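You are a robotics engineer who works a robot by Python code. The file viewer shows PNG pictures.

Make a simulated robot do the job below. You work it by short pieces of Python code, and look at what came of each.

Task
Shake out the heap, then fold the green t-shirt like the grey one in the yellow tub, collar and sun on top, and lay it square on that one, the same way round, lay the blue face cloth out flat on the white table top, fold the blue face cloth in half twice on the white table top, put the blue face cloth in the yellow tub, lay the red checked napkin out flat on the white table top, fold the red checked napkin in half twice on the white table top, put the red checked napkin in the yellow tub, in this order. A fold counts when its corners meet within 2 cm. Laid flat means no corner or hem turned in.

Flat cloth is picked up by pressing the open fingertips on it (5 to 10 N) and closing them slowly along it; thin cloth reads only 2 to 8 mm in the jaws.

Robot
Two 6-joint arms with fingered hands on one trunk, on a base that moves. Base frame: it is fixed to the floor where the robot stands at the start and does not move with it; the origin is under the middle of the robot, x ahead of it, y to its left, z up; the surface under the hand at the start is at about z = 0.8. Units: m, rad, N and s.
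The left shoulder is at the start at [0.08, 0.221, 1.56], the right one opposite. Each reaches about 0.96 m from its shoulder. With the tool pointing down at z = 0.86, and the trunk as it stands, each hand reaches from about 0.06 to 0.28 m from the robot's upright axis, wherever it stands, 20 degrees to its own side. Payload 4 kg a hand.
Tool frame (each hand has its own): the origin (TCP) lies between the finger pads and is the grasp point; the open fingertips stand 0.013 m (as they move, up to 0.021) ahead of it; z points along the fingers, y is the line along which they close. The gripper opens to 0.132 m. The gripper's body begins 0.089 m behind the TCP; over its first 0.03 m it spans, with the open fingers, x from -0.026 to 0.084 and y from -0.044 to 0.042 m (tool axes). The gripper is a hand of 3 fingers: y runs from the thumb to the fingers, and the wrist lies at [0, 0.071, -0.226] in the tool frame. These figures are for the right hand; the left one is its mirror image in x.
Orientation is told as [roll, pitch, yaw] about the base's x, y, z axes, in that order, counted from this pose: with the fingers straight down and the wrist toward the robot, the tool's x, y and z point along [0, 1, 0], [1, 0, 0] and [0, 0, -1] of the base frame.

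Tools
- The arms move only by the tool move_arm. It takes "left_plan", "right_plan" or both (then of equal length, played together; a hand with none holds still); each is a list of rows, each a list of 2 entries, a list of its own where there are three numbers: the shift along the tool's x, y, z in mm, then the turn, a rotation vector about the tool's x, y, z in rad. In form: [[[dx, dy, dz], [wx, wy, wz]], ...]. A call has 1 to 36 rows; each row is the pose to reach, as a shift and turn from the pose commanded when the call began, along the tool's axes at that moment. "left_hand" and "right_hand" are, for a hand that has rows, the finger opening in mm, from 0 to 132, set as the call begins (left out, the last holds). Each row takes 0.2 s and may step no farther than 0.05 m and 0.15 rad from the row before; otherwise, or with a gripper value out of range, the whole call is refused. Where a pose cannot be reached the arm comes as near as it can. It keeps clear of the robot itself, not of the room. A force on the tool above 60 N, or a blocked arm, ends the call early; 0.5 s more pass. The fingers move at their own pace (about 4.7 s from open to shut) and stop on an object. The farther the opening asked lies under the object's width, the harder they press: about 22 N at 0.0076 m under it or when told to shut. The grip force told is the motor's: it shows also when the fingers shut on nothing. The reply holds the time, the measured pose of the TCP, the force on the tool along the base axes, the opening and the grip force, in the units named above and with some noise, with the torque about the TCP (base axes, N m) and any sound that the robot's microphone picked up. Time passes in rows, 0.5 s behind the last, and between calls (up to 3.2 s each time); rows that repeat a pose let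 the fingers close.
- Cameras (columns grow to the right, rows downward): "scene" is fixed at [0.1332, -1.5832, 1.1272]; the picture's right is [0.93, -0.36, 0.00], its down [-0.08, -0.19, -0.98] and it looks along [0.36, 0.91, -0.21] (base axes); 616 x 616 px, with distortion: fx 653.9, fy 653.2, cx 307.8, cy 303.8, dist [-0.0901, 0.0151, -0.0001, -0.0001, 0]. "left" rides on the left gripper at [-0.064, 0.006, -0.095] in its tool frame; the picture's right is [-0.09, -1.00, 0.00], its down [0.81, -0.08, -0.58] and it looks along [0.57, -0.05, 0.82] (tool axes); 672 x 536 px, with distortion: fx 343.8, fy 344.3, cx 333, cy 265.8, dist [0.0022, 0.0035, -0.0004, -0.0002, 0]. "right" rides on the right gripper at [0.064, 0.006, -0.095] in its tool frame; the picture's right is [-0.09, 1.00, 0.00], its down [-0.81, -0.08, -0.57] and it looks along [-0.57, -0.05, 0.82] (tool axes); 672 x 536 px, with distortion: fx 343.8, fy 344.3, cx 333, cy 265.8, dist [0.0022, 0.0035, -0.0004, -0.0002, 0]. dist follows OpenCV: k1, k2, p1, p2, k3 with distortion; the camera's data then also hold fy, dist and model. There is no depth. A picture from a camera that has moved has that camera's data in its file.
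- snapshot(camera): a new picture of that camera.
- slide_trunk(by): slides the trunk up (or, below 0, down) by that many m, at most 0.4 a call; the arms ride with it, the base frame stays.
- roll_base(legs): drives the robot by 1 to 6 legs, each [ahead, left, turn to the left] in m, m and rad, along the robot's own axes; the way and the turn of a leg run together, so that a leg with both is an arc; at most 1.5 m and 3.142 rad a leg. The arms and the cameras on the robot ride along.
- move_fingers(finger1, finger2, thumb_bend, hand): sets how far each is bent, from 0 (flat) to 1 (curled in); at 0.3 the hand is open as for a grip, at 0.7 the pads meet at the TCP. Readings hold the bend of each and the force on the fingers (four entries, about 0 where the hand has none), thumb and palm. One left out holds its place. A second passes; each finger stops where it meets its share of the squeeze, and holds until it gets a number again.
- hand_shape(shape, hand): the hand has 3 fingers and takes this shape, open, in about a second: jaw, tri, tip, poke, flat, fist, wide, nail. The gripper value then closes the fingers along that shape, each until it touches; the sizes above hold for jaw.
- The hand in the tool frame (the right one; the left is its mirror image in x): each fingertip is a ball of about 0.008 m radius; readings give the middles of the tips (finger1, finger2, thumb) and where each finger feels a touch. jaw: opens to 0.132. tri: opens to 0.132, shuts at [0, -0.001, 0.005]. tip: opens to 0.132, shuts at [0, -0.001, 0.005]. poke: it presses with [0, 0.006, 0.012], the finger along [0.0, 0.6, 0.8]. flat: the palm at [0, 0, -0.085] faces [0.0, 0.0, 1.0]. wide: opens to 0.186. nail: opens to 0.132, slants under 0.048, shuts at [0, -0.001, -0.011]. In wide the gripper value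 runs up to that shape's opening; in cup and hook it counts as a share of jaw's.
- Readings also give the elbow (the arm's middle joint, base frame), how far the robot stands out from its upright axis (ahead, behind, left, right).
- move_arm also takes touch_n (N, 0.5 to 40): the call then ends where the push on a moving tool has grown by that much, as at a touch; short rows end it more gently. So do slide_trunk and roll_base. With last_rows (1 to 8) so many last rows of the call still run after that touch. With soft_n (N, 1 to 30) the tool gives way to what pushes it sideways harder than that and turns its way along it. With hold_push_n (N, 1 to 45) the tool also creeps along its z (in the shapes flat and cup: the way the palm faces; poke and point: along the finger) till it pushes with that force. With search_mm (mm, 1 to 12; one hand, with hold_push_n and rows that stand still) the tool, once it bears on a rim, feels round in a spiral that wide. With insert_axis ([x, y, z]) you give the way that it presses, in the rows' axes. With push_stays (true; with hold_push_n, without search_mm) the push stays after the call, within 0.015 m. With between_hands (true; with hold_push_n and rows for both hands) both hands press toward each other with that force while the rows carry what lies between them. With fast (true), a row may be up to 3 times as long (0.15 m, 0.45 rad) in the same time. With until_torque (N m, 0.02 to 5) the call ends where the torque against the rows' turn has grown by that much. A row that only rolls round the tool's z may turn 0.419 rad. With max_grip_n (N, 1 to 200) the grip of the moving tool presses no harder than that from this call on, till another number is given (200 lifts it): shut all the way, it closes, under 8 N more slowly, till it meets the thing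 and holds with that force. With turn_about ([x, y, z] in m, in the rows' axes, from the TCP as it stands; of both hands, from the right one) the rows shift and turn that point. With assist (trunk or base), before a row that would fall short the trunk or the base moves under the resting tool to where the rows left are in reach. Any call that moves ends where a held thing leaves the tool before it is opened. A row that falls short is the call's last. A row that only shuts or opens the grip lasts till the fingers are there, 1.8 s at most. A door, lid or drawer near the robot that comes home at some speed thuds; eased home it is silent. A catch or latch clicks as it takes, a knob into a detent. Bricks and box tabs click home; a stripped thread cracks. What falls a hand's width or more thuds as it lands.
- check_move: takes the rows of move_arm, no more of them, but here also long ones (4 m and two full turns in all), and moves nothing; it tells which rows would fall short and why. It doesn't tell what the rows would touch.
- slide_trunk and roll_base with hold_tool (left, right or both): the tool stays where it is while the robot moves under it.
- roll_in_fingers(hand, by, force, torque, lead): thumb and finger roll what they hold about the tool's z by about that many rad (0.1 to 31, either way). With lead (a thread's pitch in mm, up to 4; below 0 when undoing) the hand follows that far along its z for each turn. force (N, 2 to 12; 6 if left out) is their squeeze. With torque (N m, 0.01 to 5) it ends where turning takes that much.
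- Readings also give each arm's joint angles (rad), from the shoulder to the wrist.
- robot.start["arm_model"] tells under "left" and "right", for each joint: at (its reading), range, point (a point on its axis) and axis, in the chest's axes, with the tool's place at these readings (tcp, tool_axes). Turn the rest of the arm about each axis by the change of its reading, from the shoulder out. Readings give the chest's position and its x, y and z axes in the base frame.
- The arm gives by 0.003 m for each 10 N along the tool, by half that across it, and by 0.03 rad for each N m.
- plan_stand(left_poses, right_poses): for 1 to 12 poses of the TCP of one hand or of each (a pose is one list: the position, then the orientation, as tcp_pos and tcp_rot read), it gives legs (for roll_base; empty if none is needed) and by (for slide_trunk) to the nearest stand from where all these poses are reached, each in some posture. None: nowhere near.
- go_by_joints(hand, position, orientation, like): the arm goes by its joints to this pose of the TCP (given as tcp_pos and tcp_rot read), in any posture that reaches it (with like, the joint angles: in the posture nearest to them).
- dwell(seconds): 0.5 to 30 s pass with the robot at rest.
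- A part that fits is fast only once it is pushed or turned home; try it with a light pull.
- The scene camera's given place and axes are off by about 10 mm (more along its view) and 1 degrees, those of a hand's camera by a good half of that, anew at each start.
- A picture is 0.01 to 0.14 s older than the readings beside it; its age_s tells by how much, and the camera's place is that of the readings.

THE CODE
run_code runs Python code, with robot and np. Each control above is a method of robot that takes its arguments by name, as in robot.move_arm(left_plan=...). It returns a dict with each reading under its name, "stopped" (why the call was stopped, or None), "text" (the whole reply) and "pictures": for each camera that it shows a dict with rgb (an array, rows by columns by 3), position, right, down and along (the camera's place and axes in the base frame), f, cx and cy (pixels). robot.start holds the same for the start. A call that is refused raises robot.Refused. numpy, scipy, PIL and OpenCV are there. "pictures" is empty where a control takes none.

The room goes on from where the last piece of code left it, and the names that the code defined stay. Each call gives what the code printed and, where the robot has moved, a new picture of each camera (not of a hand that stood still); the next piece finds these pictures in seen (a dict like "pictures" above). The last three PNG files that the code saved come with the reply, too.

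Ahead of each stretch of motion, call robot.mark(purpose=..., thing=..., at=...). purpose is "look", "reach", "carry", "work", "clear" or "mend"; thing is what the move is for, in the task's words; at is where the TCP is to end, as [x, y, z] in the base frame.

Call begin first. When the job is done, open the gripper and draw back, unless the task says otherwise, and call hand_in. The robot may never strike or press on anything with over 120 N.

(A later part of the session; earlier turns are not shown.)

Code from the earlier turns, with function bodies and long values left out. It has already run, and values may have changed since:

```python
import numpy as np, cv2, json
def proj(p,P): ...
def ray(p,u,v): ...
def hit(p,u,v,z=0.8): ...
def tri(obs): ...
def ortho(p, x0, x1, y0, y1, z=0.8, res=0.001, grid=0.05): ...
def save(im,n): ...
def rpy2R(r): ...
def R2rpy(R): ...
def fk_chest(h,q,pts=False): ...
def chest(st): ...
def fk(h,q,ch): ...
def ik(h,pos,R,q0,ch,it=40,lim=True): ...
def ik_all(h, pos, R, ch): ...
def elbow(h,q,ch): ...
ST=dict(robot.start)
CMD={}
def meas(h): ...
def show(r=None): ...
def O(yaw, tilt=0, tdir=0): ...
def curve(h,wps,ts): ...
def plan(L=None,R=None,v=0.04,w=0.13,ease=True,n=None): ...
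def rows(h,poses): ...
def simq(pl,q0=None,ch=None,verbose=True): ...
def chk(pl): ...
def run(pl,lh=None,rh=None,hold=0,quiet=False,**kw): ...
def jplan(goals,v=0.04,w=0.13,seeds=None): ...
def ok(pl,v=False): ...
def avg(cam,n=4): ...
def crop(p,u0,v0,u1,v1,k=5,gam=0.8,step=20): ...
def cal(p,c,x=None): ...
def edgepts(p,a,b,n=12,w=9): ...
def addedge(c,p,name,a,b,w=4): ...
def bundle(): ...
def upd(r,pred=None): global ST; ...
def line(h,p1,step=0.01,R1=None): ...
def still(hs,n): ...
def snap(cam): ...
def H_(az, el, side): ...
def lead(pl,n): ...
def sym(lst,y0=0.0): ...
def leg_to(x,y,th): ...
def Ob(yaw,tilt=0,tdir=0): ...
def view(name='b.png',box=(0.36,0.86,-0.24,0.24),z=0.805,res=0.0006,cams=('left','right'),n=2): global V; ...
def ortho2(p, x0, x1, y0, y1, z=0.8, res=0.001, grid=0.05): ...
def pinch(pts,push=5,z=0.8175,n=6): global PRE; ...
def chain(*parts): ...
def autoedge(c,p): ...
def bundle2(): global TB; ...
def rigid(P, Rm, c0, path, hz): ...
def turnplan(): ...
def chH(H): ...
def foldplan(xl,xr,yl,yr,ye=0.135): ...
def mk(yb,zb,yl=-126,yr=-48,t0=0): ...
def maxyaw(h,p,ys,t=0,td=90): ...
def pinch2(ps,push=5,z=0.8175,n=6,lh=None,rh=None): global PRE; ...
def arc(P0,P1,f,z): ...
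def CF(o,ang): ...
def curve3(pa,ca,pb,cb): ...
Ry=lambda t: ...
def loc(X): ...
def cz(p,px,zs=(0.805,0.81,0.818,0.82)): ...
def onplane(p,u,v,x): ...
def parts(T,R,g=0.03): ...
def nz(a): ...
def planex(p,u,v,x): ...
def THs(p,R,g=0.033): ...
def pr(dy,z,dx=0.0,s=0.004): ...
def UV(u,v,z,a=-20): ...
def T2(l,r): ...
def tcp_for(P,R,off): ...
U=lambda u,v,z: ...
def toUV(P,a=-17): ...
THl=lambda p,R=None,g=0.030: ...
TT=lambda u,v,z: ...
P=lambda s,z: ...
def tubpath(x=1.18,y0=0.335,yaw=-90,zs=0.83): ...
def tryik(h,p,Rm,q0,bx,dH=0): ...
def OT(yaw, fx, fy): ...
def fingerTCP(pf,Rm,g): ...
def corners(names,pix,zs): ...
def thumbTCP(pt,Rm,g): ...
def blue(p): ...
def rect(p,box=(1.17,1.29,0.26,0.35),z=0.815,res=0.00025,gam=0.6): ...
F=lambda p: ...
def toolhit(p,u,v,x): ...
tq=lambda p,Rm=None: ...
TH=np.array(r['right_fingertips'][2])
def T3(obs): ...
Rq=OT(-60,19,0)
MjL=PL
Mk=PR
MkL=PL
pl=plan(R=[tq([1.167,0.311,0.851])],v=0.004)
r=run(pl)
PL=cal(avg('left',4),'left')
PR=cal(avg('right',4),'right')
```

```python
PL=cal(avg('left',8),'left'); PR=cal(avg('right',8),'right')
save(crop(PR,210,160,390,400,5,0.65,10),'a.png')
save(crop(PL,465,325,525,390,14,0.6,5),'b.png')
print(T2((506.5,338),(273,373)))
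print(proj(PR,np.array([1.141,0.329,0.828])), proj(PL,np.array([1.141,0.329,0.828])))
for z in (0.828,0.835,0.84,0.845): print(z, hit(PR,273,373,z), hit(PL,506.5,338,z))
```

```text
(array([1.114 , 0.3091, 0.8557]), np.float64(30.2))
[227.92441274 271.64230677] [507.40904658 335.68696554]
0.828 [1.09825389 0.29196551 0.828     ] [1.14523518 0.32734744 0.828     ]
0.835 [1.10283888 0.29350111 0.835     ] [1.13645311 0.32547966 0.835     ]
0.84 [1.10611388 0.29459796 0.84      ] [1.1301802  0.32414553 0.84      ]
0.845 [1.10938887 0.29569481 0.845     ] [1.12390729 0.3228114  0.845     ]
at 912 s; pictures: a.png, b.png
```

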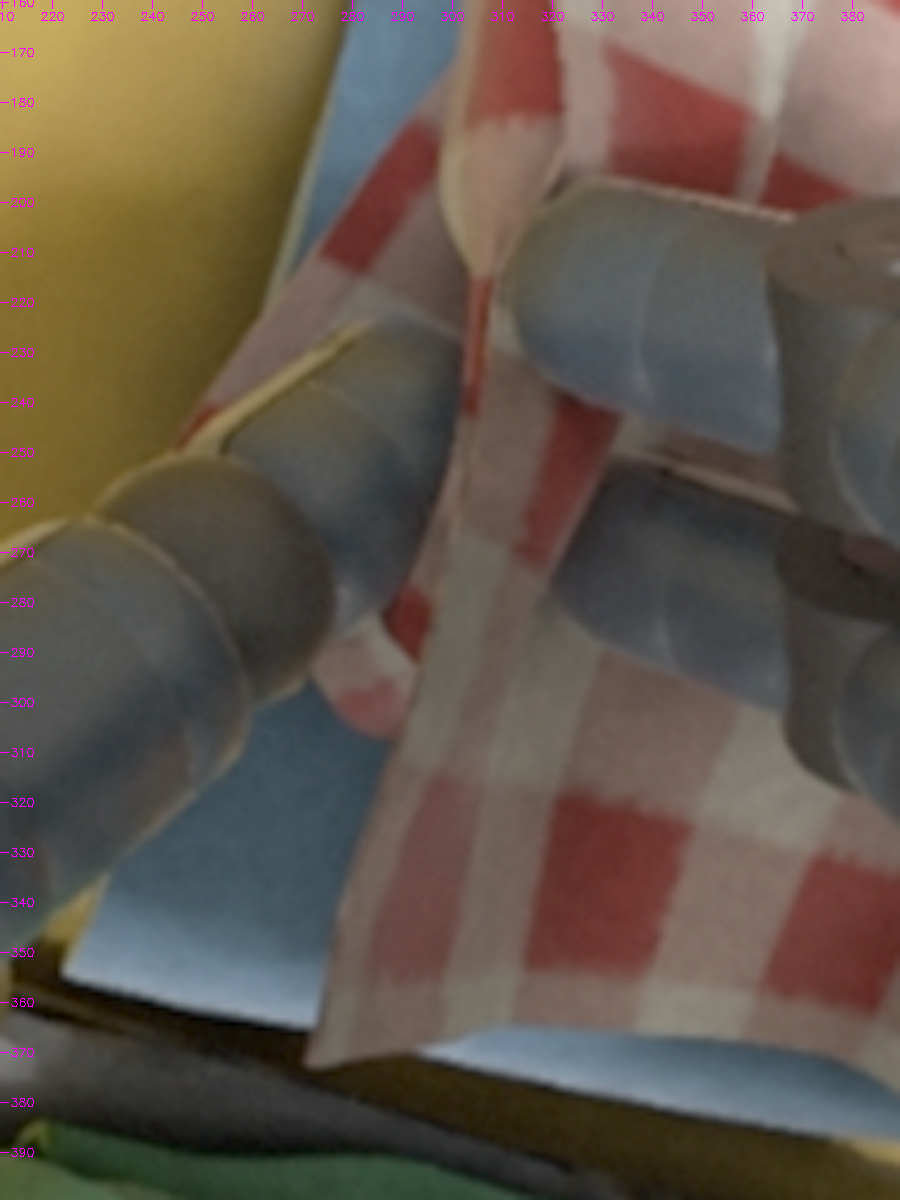

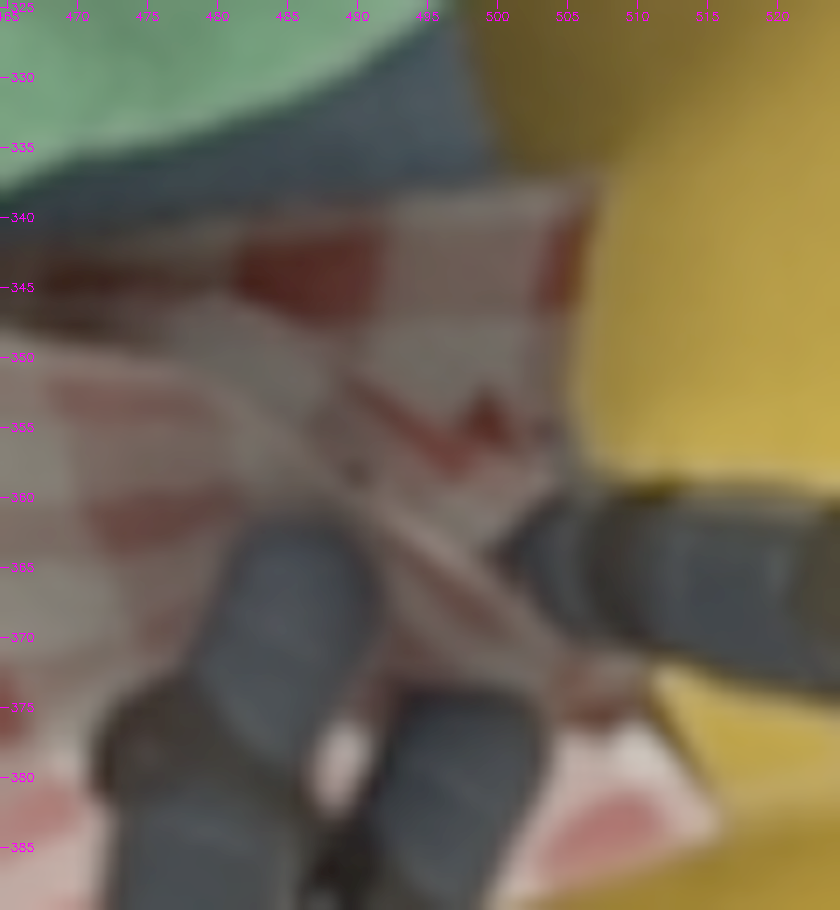

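```python
for z in np.arange(0.85,0.885,0.005):
    p=hit(PR,273,373,z); print(np.round(p,4), np.round(proj(PL,p),1))
print(ST['right'].keys() if isinstance(ST.get('right'),dict) else ST.keys())
print(Rq, TH, CMD['right'])
# far-right corner, near-right corner
print(T2((516,383),(322,0)))
import inspect
```

```text
[1.1127 0.2968 0.85  ] [486.3 340.4]
[1.1159 0.2979 0.855 ] [488.9 344.8]
[1.1192 0.299  0.86  ] [491.6 349.2]
[1.1225 0.3001 0.865 ] [494.3 353.6]
[1.1258 0.3012 0.87  ] [497.  358.2]
[1.129  0.3023 0.875 ] [499.7 362.7]
[1.1323 0.3034 0.88  ] [502.5 367.3]
[1.1356 0.3045 0.885 ] [505.4 372. ]
dict_keys(['stopped', 'text', 't', 'left_tcp_pos', 'left_tcp_rot', 'left_ft_force', 'left_torque', 'left_finger_gap', 'left_finger_force', 'left_shape', 'left_bend', 'left_finger forces', 'left_fingertips', 'left_joint angles', 'left_elbow', 'right_tcp_pos', 'right_tcp_rot', 'right_ft_force', 'right_torque', 'right_finger_gap', 'right_finger_force', 'right_shape', 'right_bend', 'right_finger forces', 'right_fingertips', 'right_joint angles', 'right_elbow', "right joints allow a turn about the tool's z of", 'trunk travel left (down, up)', 'robot x, y, heading', 'stands out', 'chest position', 'chest axes', 'pictures'])
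[[ 0.81884311  0.47275929  0.32556815]
 [ 0.5        -0.8660254   0.        ]
 [ 0.28195029  0.16278408 -0.94551858]] [-0.0002 -0.0129  0.0037] (array([1.1718, 0.2995, 0.8564]), array([[ 0.81818219,  0.47525359,  0.32359222],
       [ 0.50315109, -0.86419339, -0.00296131],
       [ 0.27823888,  0.16523867, -0.946192  ]]))
(array([1.2528, 0.3306, 0.8282]), np.float64(0.6))
at 912 s; pictures: none, as the robot has not moved
```

```python
tgt=np.array([1.181,0.3085,0.850])
robot.mark(purpose="mend",thing="red checked napkin",at=list(tq(tgt)[0]))
pl=plan(R=[tq(tgt)],v=0.005,n=4)
r=run(pl)
PL=cal(avg('left',6),'left'); PR=cal(avg('right',6),'right')
save(crop(PL,440,310,560,410,9,0.65,10),'a.png')
save(crop(PR,0,0,672,536,1.6,0.8,50),'b.png')
```

```text
t 913.5 stopped: None base [0.8205, -0.4089, 1.567] H 1.3824
  left [0.7838, 0.2203, 1.0698] [-1.000e-01  2.000e-01 -1.182e+02] F [0.3, -0.1, -0.2] gap 0.1312 gf 0.2 [0.0, 0.0, 0.0, 0.0, 0.1, 0.1] q [-0.29  0.57  0.    1.77  0.13 -1.64  3.  ]
  right [1.186, 0.2977, 0.8555] [ 16.7  -9.2 -61.2] F [-1.4, -1.2, 0.9] gap 0.0063 gf 0.2 [0.0, 0.0, 0.1, 0.1, 0.0, 0.0] q [ 0.18  0.55  0.    1.13  0.17 -1.1   2.3 ]
at 914 s; pictures: scene, right, a.png, b.png
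```

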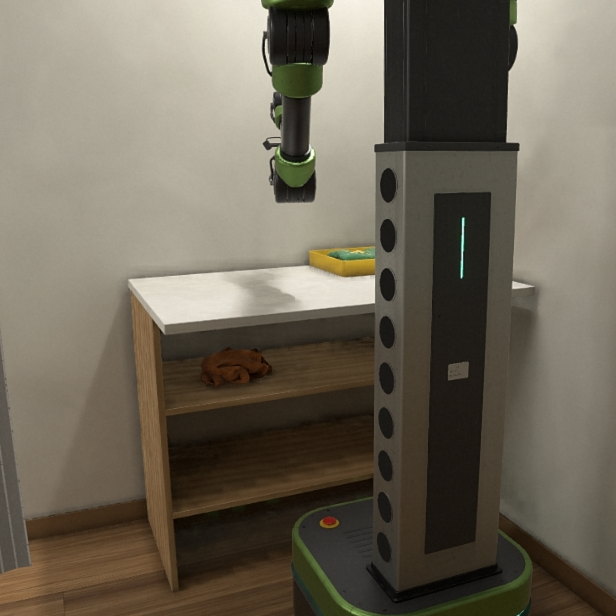

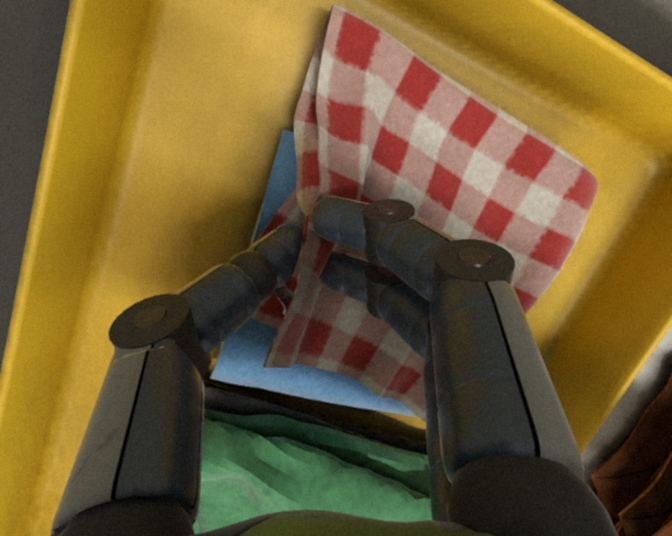

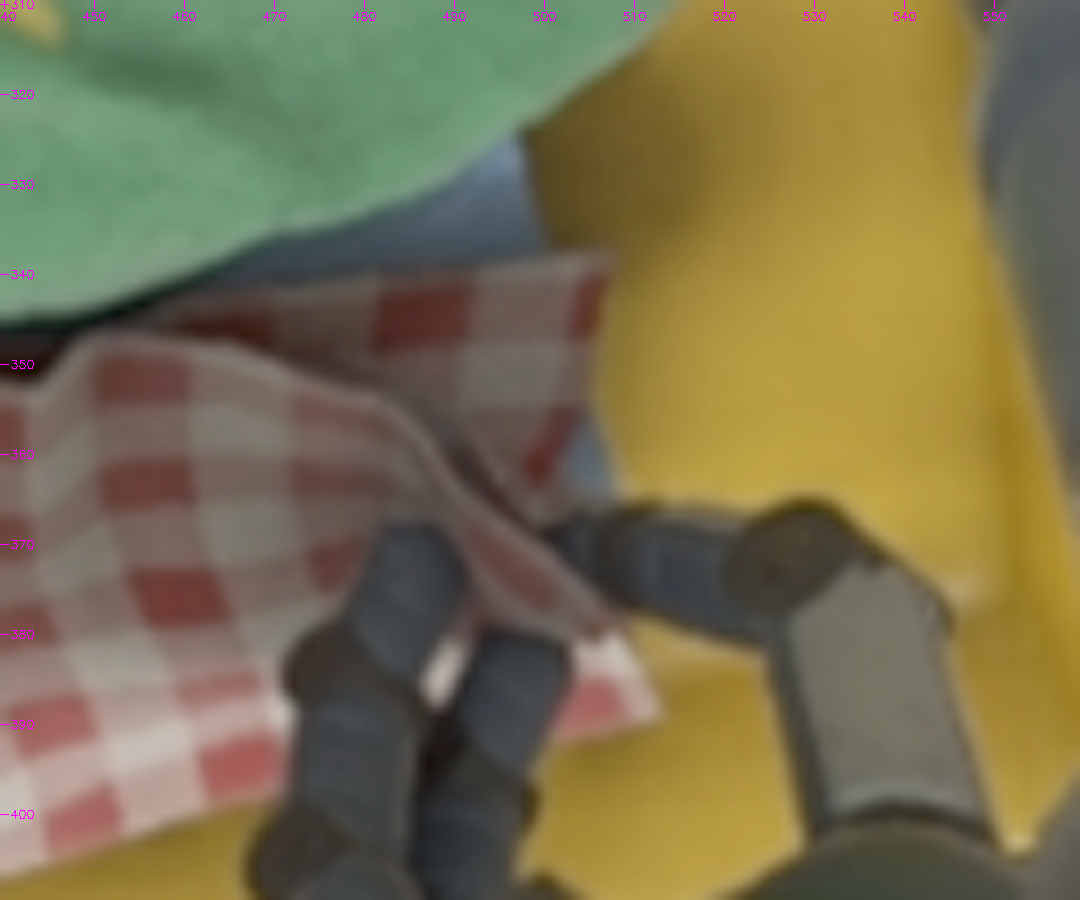

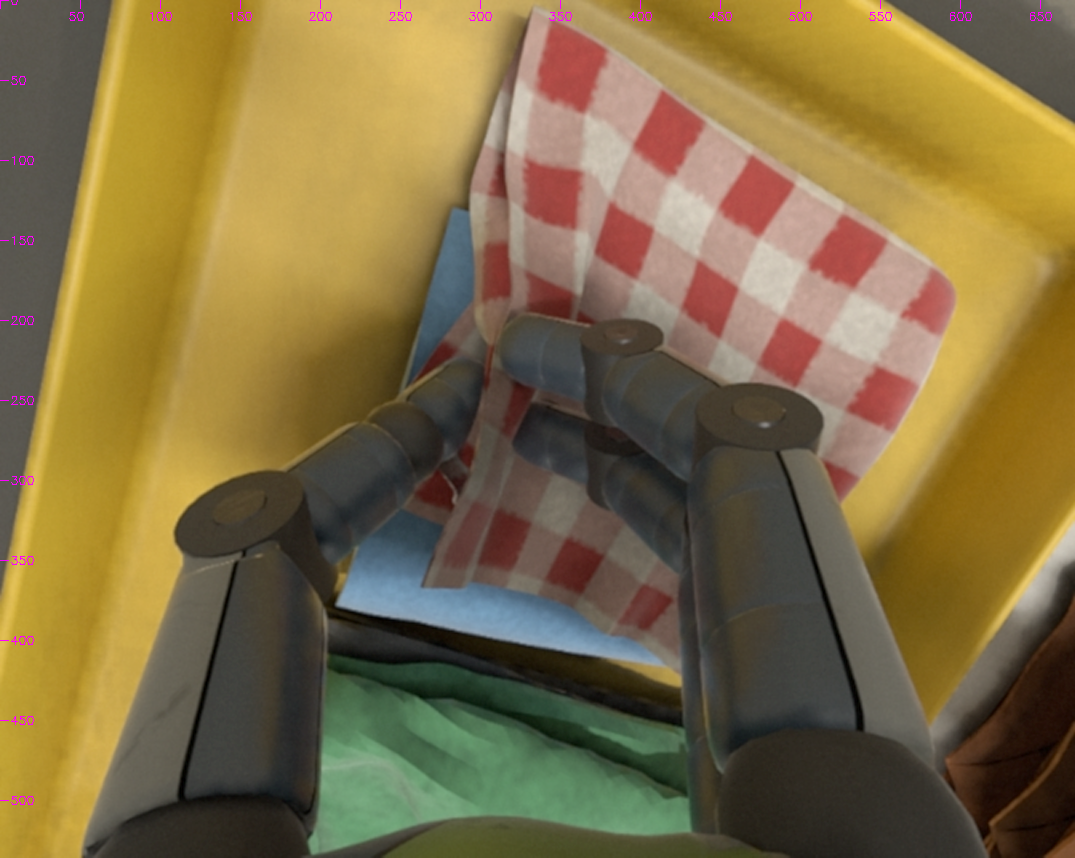

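```python
print(T2((513,389),(333,4)))
for z in np.arange(0.845,0.88,0.005):
    p=hit(PR,264,367,z); print(np.round(p,4), np.round(proj(PL,p),1))
print(hit(PL,507.5,338,0.828))
save(crop(PR,210,160,390,400,5,0.65,10),'a.png')
print(ST['right_fingertips'])
```

```text
(array([1.2677, 0.3249, 0.8275]), np.float64(0.1))
[1.1258 0.2987 0.845 ] [487.7 343.7]
[1.129  0.2995 0.85  ] [490.1 348. ]
[1.1322 0.3004 0.855 ] [492.5 352.3]
[1.1354 0.3013 0.86  ] [495.  356.7]
[1.1386 0.3022 0.865 ] [497.5 361.1]
[1.1418 0.3031 0.87  ] [500.  365.6]
[1.145 0.304 0.875] [502.5 370.1]
[1.1482 0.3048 0.88  ] [505.1 374.7]
[1.14558565 0.32869764 0.828     ]
[[0.0117, 0.0054, 0.0028], [-0.0131, 0.0047, 0.0025], [-0.0002, -0.0131, 0.005]]
at 914 s; pictures: a.png
```

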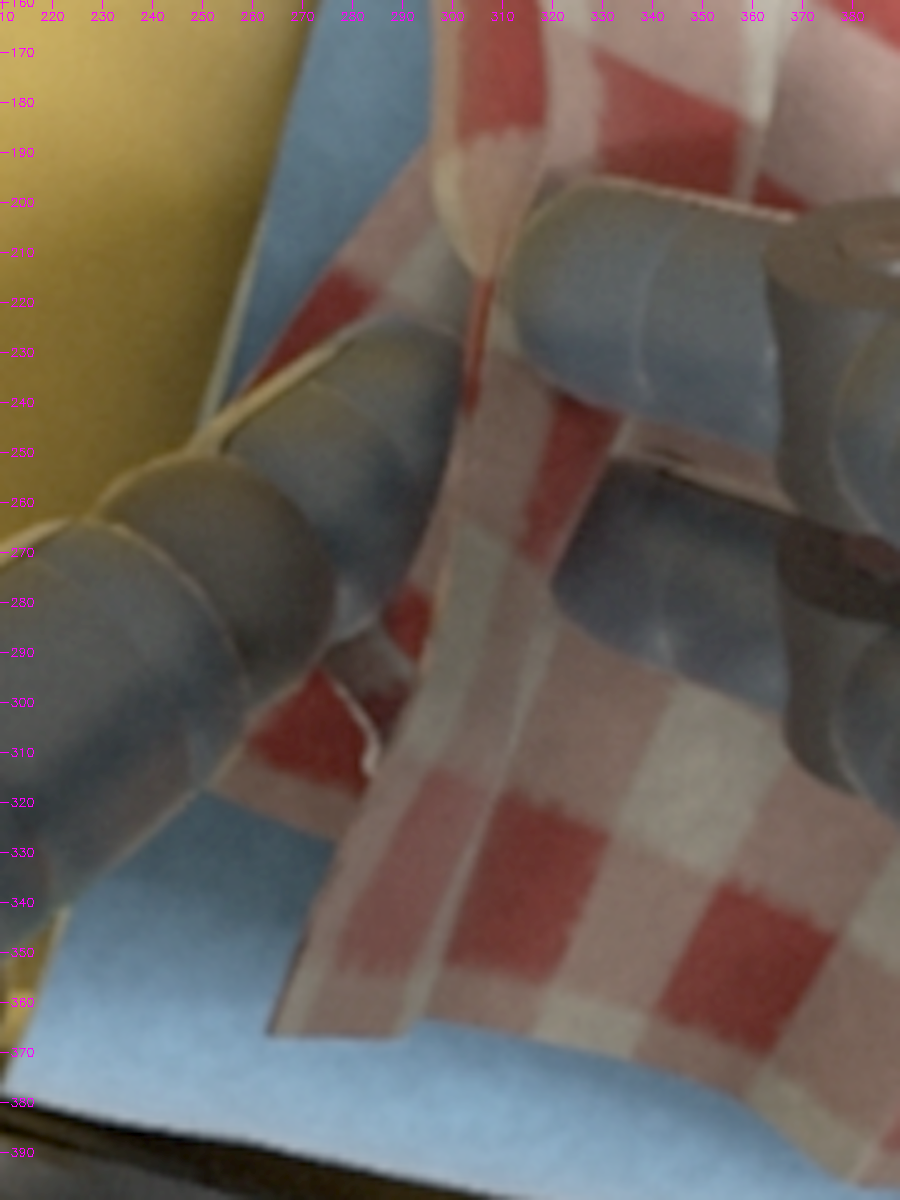

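```python
robot.mark(purpose="clear",thing="red checked napkin",at=list(CMD['right'][0]))
r=robot.move_fingers(finger1=0.0,finger2=0.0,hand='right'); upd(r); show()
PL=cal(avg('left',6),'left'); PR=cal(avg('right',6),'right')
save(crop(PL,440,310,560,410,9,0.65,10),'a.png')
save(crop(PR,160,130,420,420,4,0.7,10),'b.png')
```

```text
t 914.9 stopped: None base [0.8205, -0.4089, 1.567] H 1.3824
  left [0.7838, 0.2203, 1.0698] [-1.000e-01  2.000e-01 -1.182e+02] F [0.5, -0.2, 0.0] gap 0.1312 gf 0.1 [0.0, 0.0, 0.0, 0.1, 0.0, 0.1] q [-0.29  0.57  0.    1.77  0.13 -1.64  3.  ]
  right [1.1863, 0.2975, 0.8556] [ 16.7  -9.2 -61.2] F [-1.0, -1.5, 1.1] gap 0.0598 gf 0.1 [0.1, 0.1, 0.0, 0.0, 0.0, 0.0] q [ 0.18  0.55  0.    1.13  0.17 -1.1   2.3 ]
at 915 s; pictures: scene, right, a.png, b.png
```

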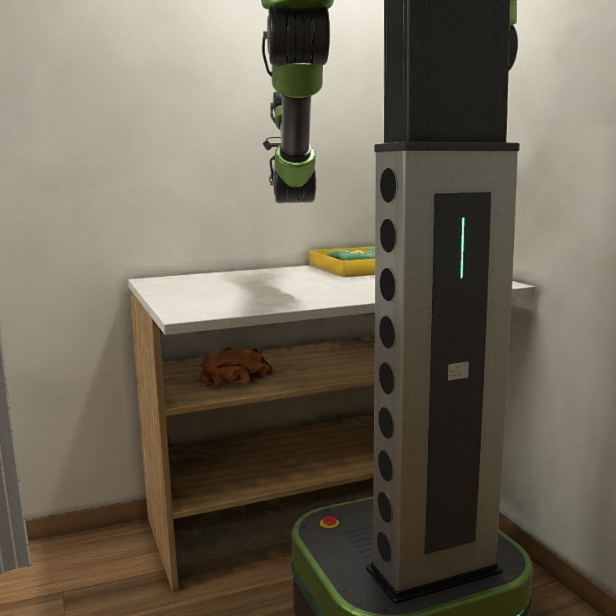

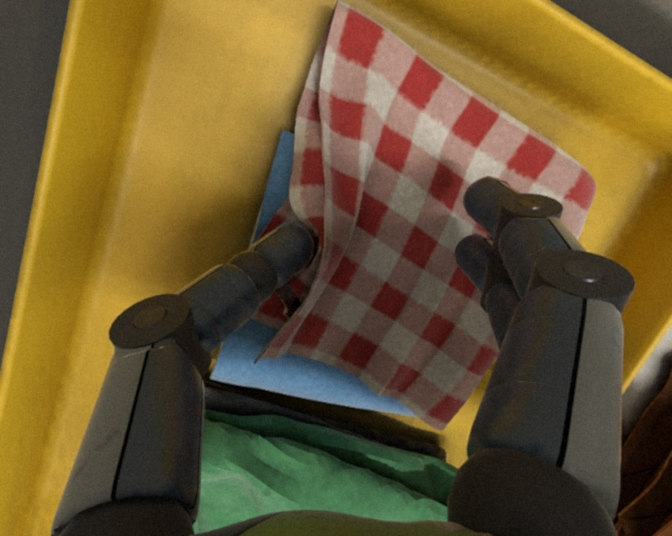

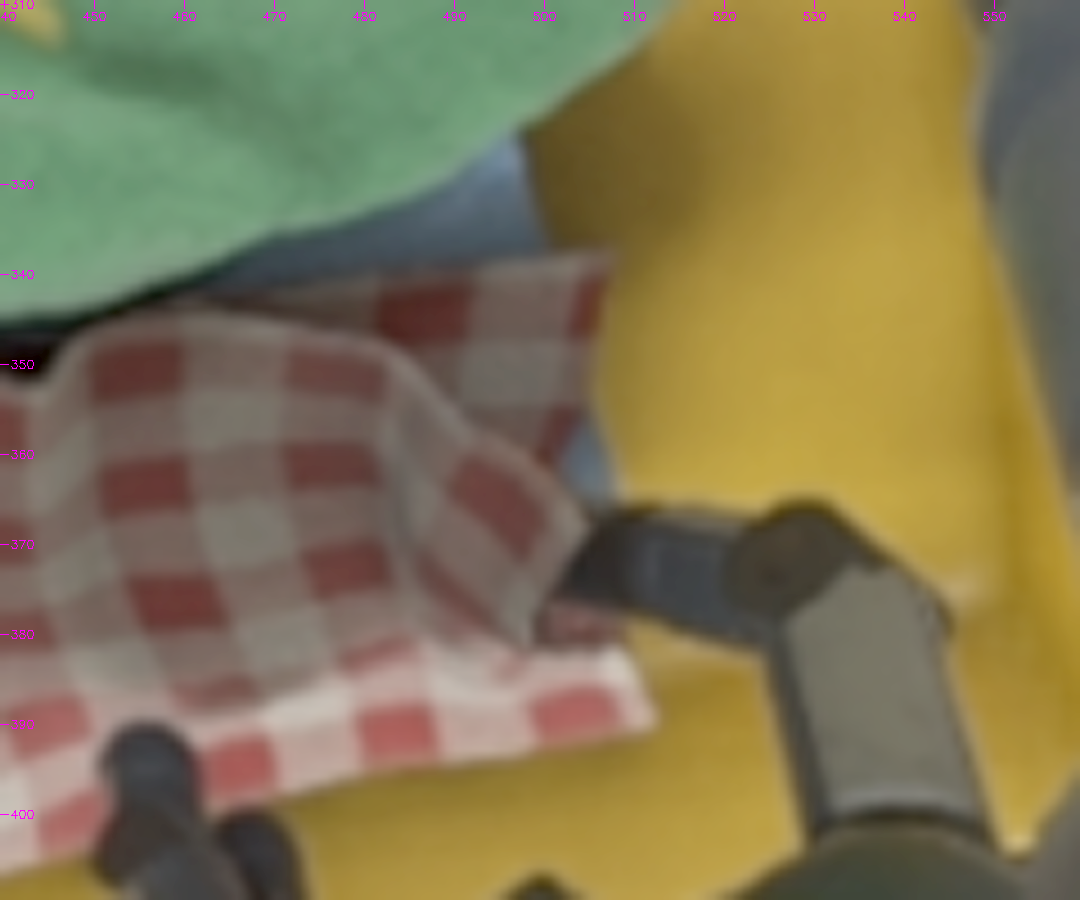

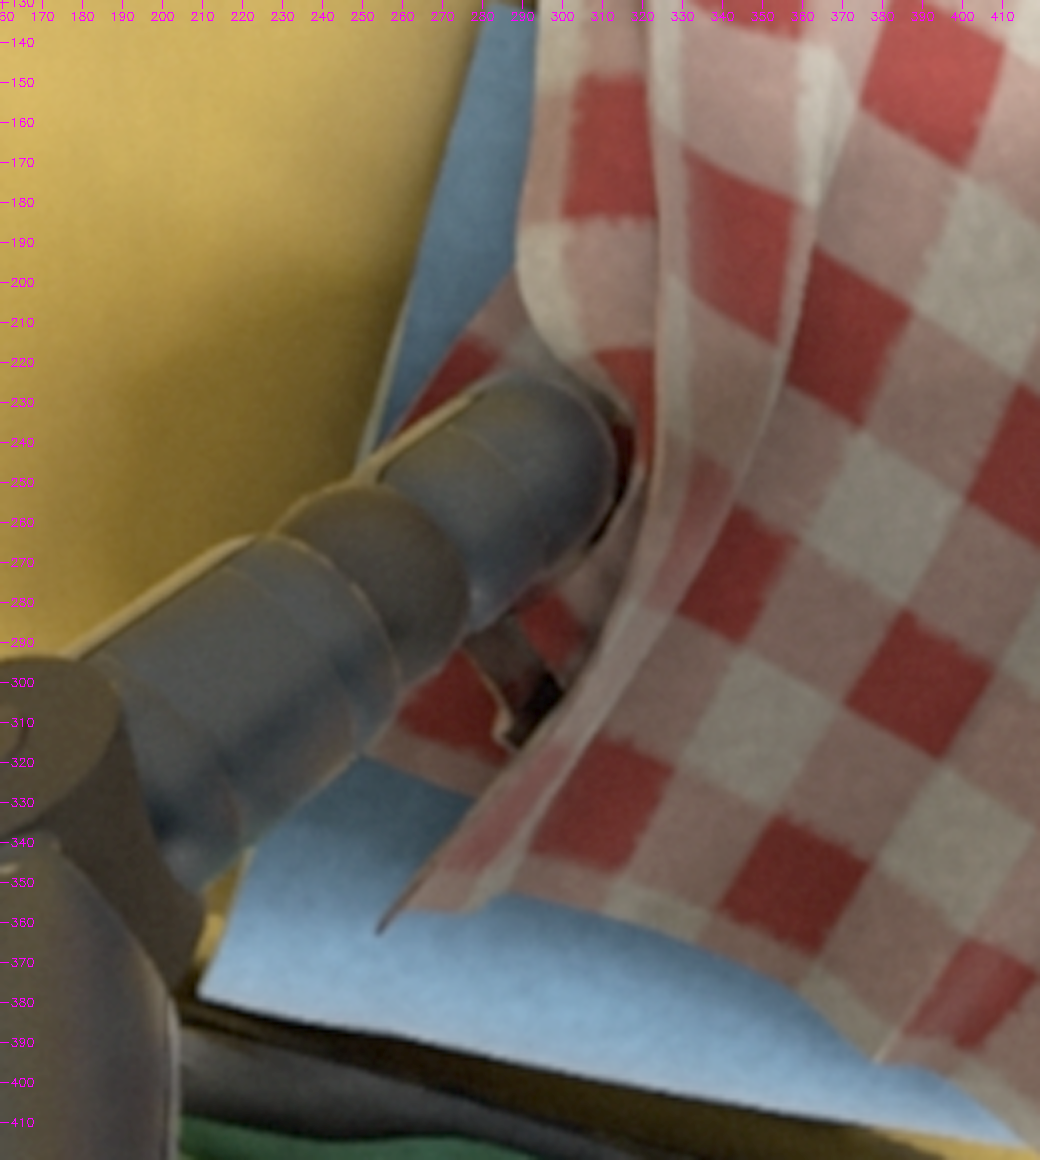

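```python
tgt=np.array([1.180,0.324,0.848])
robot.mark(purpose="clear",thing="red checked napkin",at=list(tq(tgt)[0]))
pl=plan(R=[tq(tgt)],v=0.004,n=5)
r=run(pl)
PL=cal(avg('left',6),'left'); PR=cal(avg('right',6),'right')
save(crop(PL,440,310,560,410,9,0.65,10),'a.png')
save(crop(PR,180,130,440,420,4,0.7,10),'b.png')
```

```text
t 916.4 stopped: None base [0.8205, -0.4089, 1.567] H 1.3824
  left [0.7838, 0.2203, 1.0698] [-1.000e-01  2.000e-01 -1.182e+02] F [0.3, 0.0, -0.1] gap 0.1312 gf 0.1 [0.0, 0.0, 0.1, 0.1, 0.0, 0.1] q [-0.29  0.57  0.    1.77  0.13 -1.64  3.  ]
  right [1.1854, 0.313, 0.8535] [ 16.7  -9.3 -61.7] F [-0.5, -1.2, 1.3] gap 0.1031 gf 0.0 [0.0, 0.0, 0.1, 0.1, 0.0, 0.1] q [ 0.17  0.61  0.    1.03  0.17 -1.06  2.31]
at 916 s; pictures: scene, right, a.png, b.png
```

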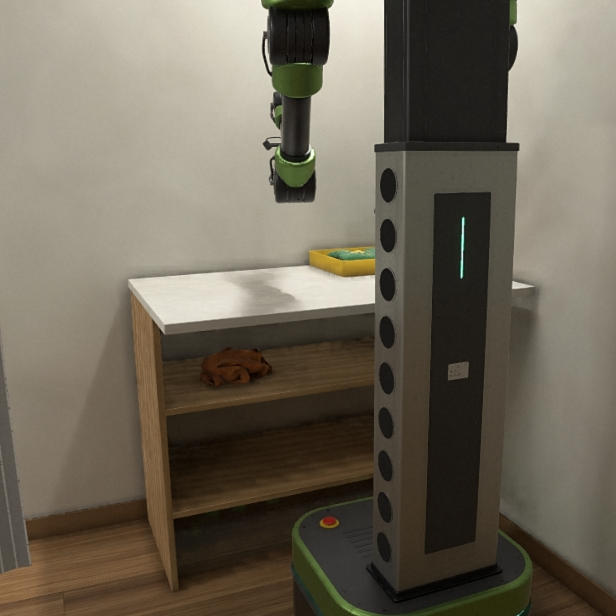

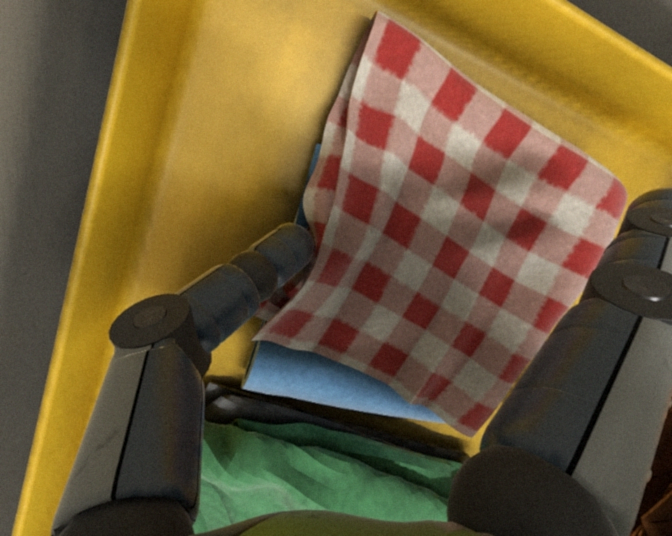

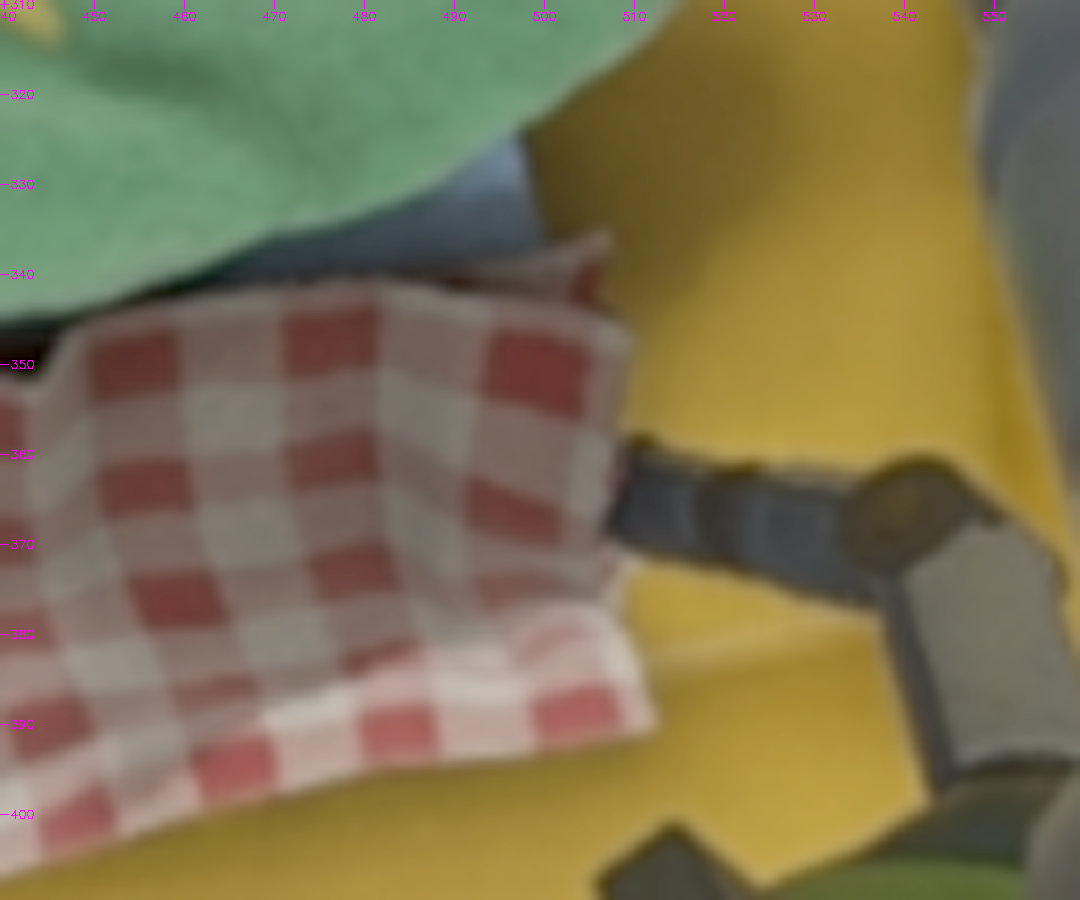

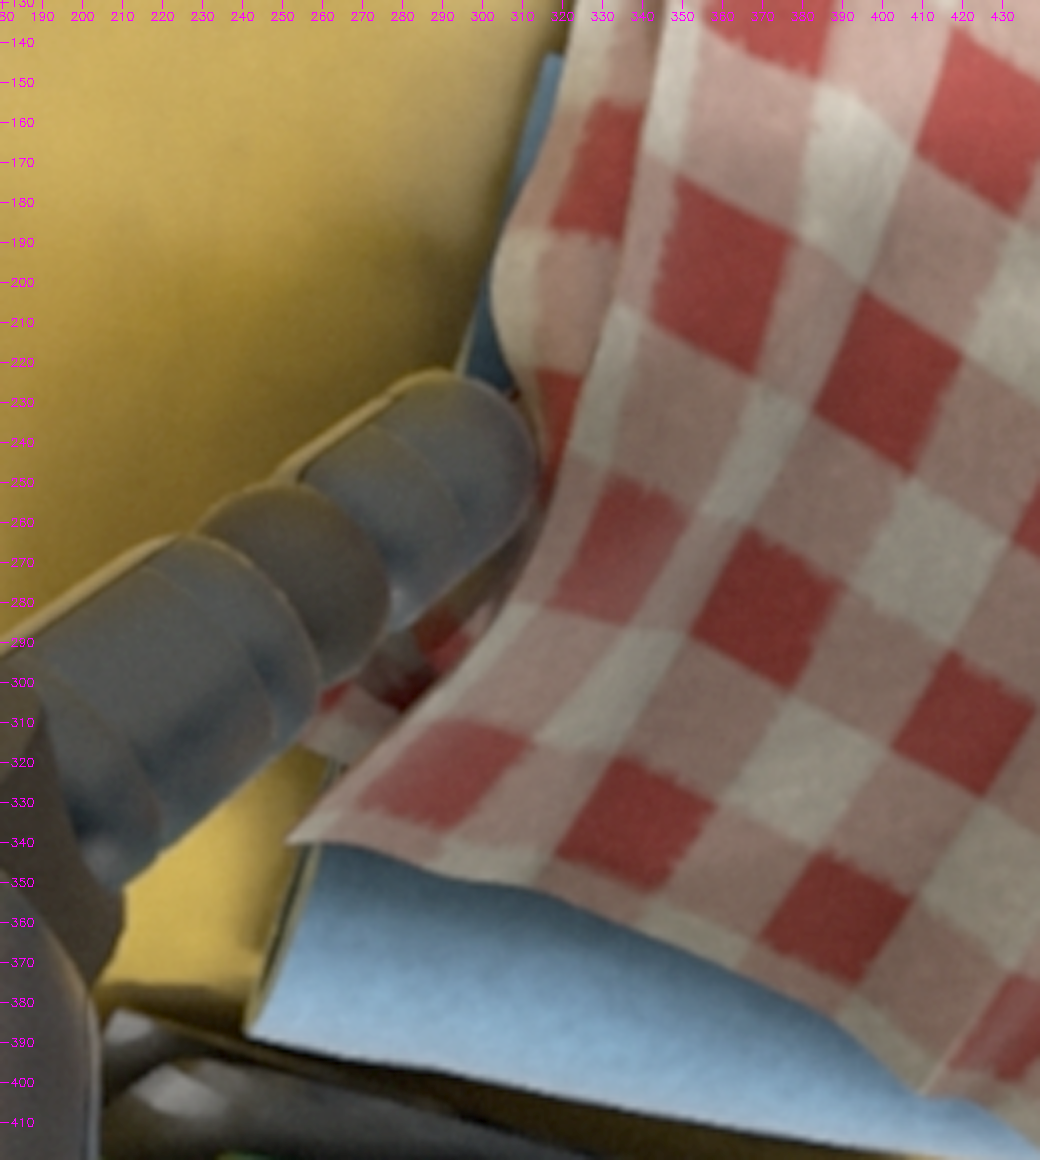

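```python
tgt=np.array([1.180,0.343,0.848])
robot.mark(purpose="clear",thing="red checked napkin",at=list(tq(tgt)[0]))
pl=plan(R=[tq(tgt)],v=0.005,n=5)
r=run(pl)
PL=cal(avg('left',6),'left'); PR=cal(avg('right',6),'right')
save(crop(PL,460,310,550,400,12,0.65,5),'a.png')
save(crop(PR,220,130,480,420,4,0.7,10),'b.png')
```

```text
t 917.8 stopped: None base [0.8205, -0.4089, 1.567] H 1.3824
  left [0.7838, 0.2204, 1.0698] [-1.000e-01  2.000e-01 -1.182e+02] F [0.1, 0.0, 0.2] gap 0.1312 gf 0.1 [0.0, 0.0, 0.0, 0.0, 0.0, 0.0] q [-0.29  0.57  0.    1.77  0.13 -1.64  3.  ]
  right [1.1848, 0.3321, 0.8536] [ 16.5  -9.4 -61.2] F [-0.5, -1.4, 1.1] gap 0.103 gf 0.1 [0.0, 0.1, 0.0, 0.0, 0.1, 0.1] q [ 0.16  0.68  0.    0.9   0.18 -1.01  2.3 ]
at 918 s; pictures: scene, right, a.png, b.png
```

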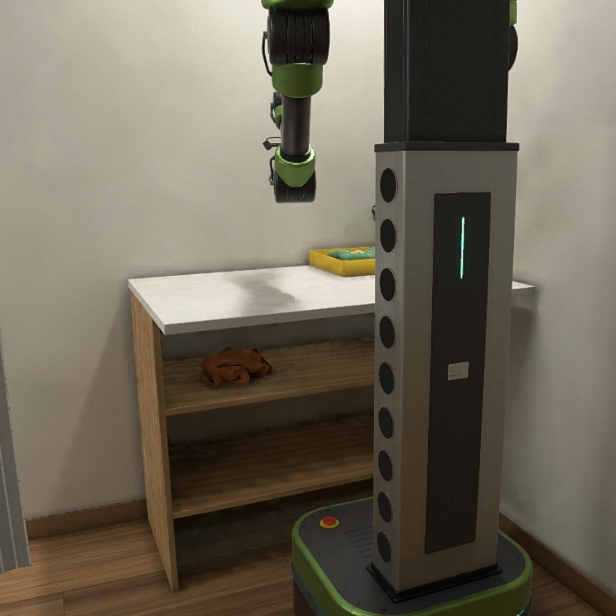

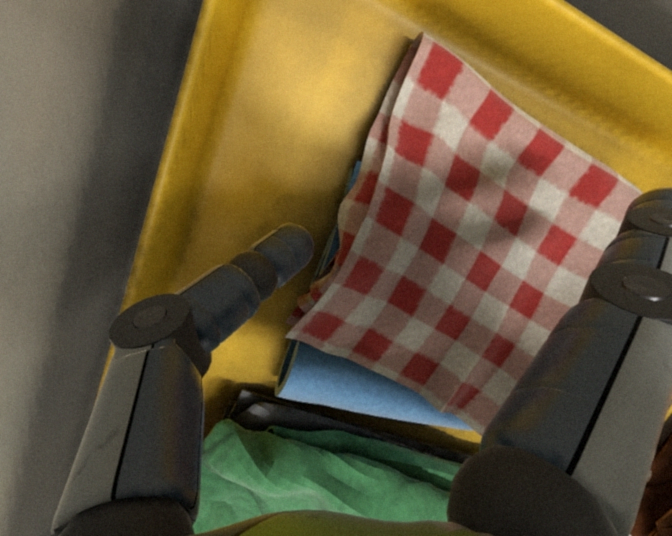

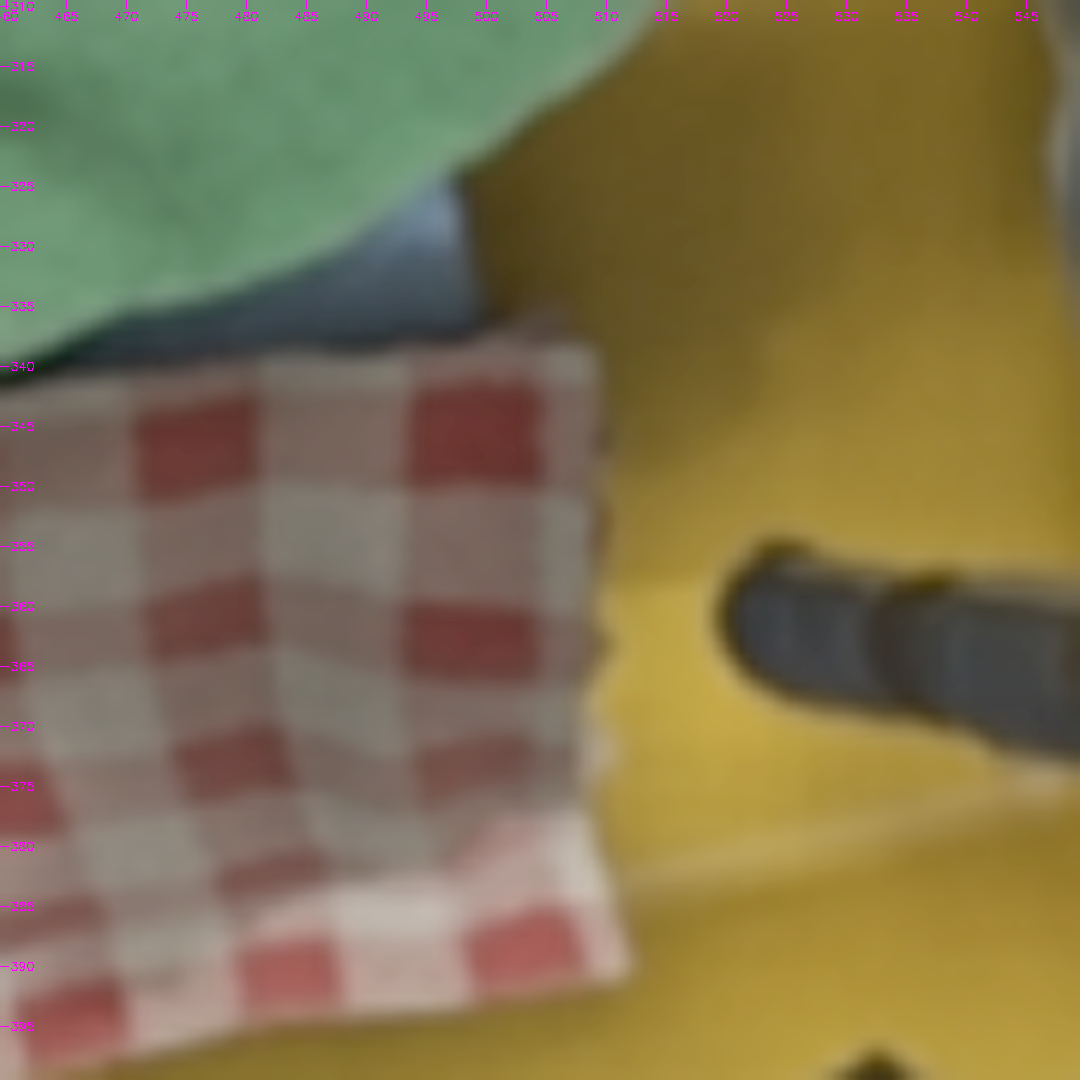

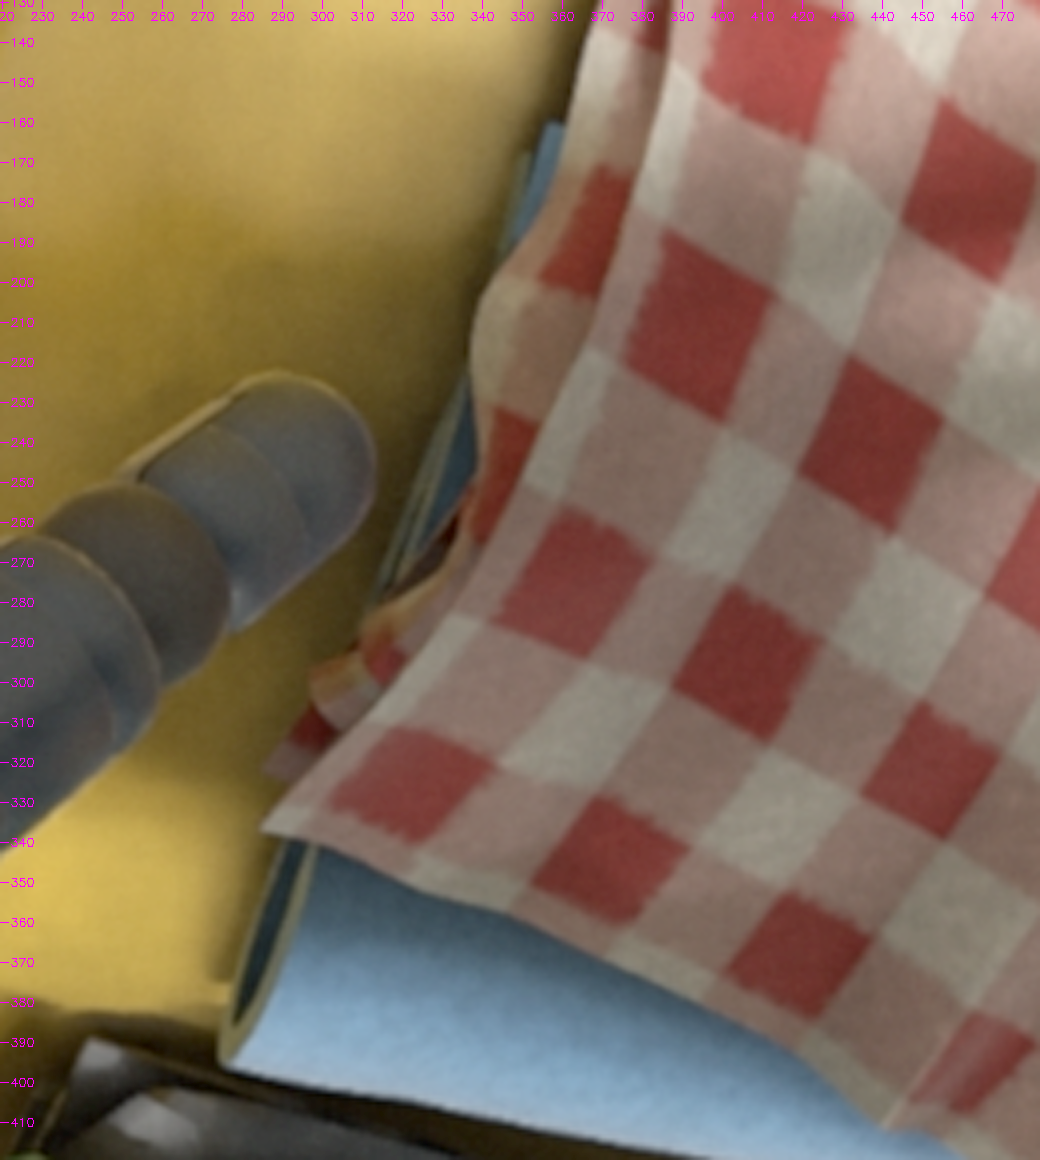

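```python
PL=cal(avg('left',12),'left'); PR=cal(avg('right',12),'right')
save(crop(PR,270,245,360,350,11,0.55,5),'a.png')
save(crop(PL,490,328,525,375,22,0.5,5),'b.png')
print('L4',T2((509,338),(285,337.5)))
print('L1',T2((506,335.5),(285.5,321.5)))
for z in (0.828,0.832,0.836,0.84): print(z,hit(PR,297,298.5,z),proj(PL,hit(PR,297,298.5,z)),hit(PR,309,290,z),proj(PL,hit(PR,309,290,z)))
```

```text
L4 (array([1.137 , 0.3283, 0.8356]), np.float64(0.6))
L1 (array([1.1408, 0.3284, 0.8271]), np.float64(1.8))
0.828 [1.1536307  0.32856627 0.828     ] [507.93396391 341.72732133] [1.15942097 0.32498156 0.828     ] [505.70315895 345.04613039]
0.832 [1.15514449 0.32933356 0.832     ] [509.82334493 344.4783425 ] [1.16077703 0.3258465  0.832     ] [507.6260367  347.70378101]
0.836 [1.15665827 0.33010086 0.836     ] [511.73418269 347.26033901] [1.16213308 0.32671144 0.836     ] [509.57142451 350.39230786]
0.84 [1.15817206 0.33086815 0.84      ] [513.66686017 350.07385258] [1.16348914 0.32757638 0.84      ] [511.53973513 353.11226719]
at 918 s; pictures: a.png, b.png
```

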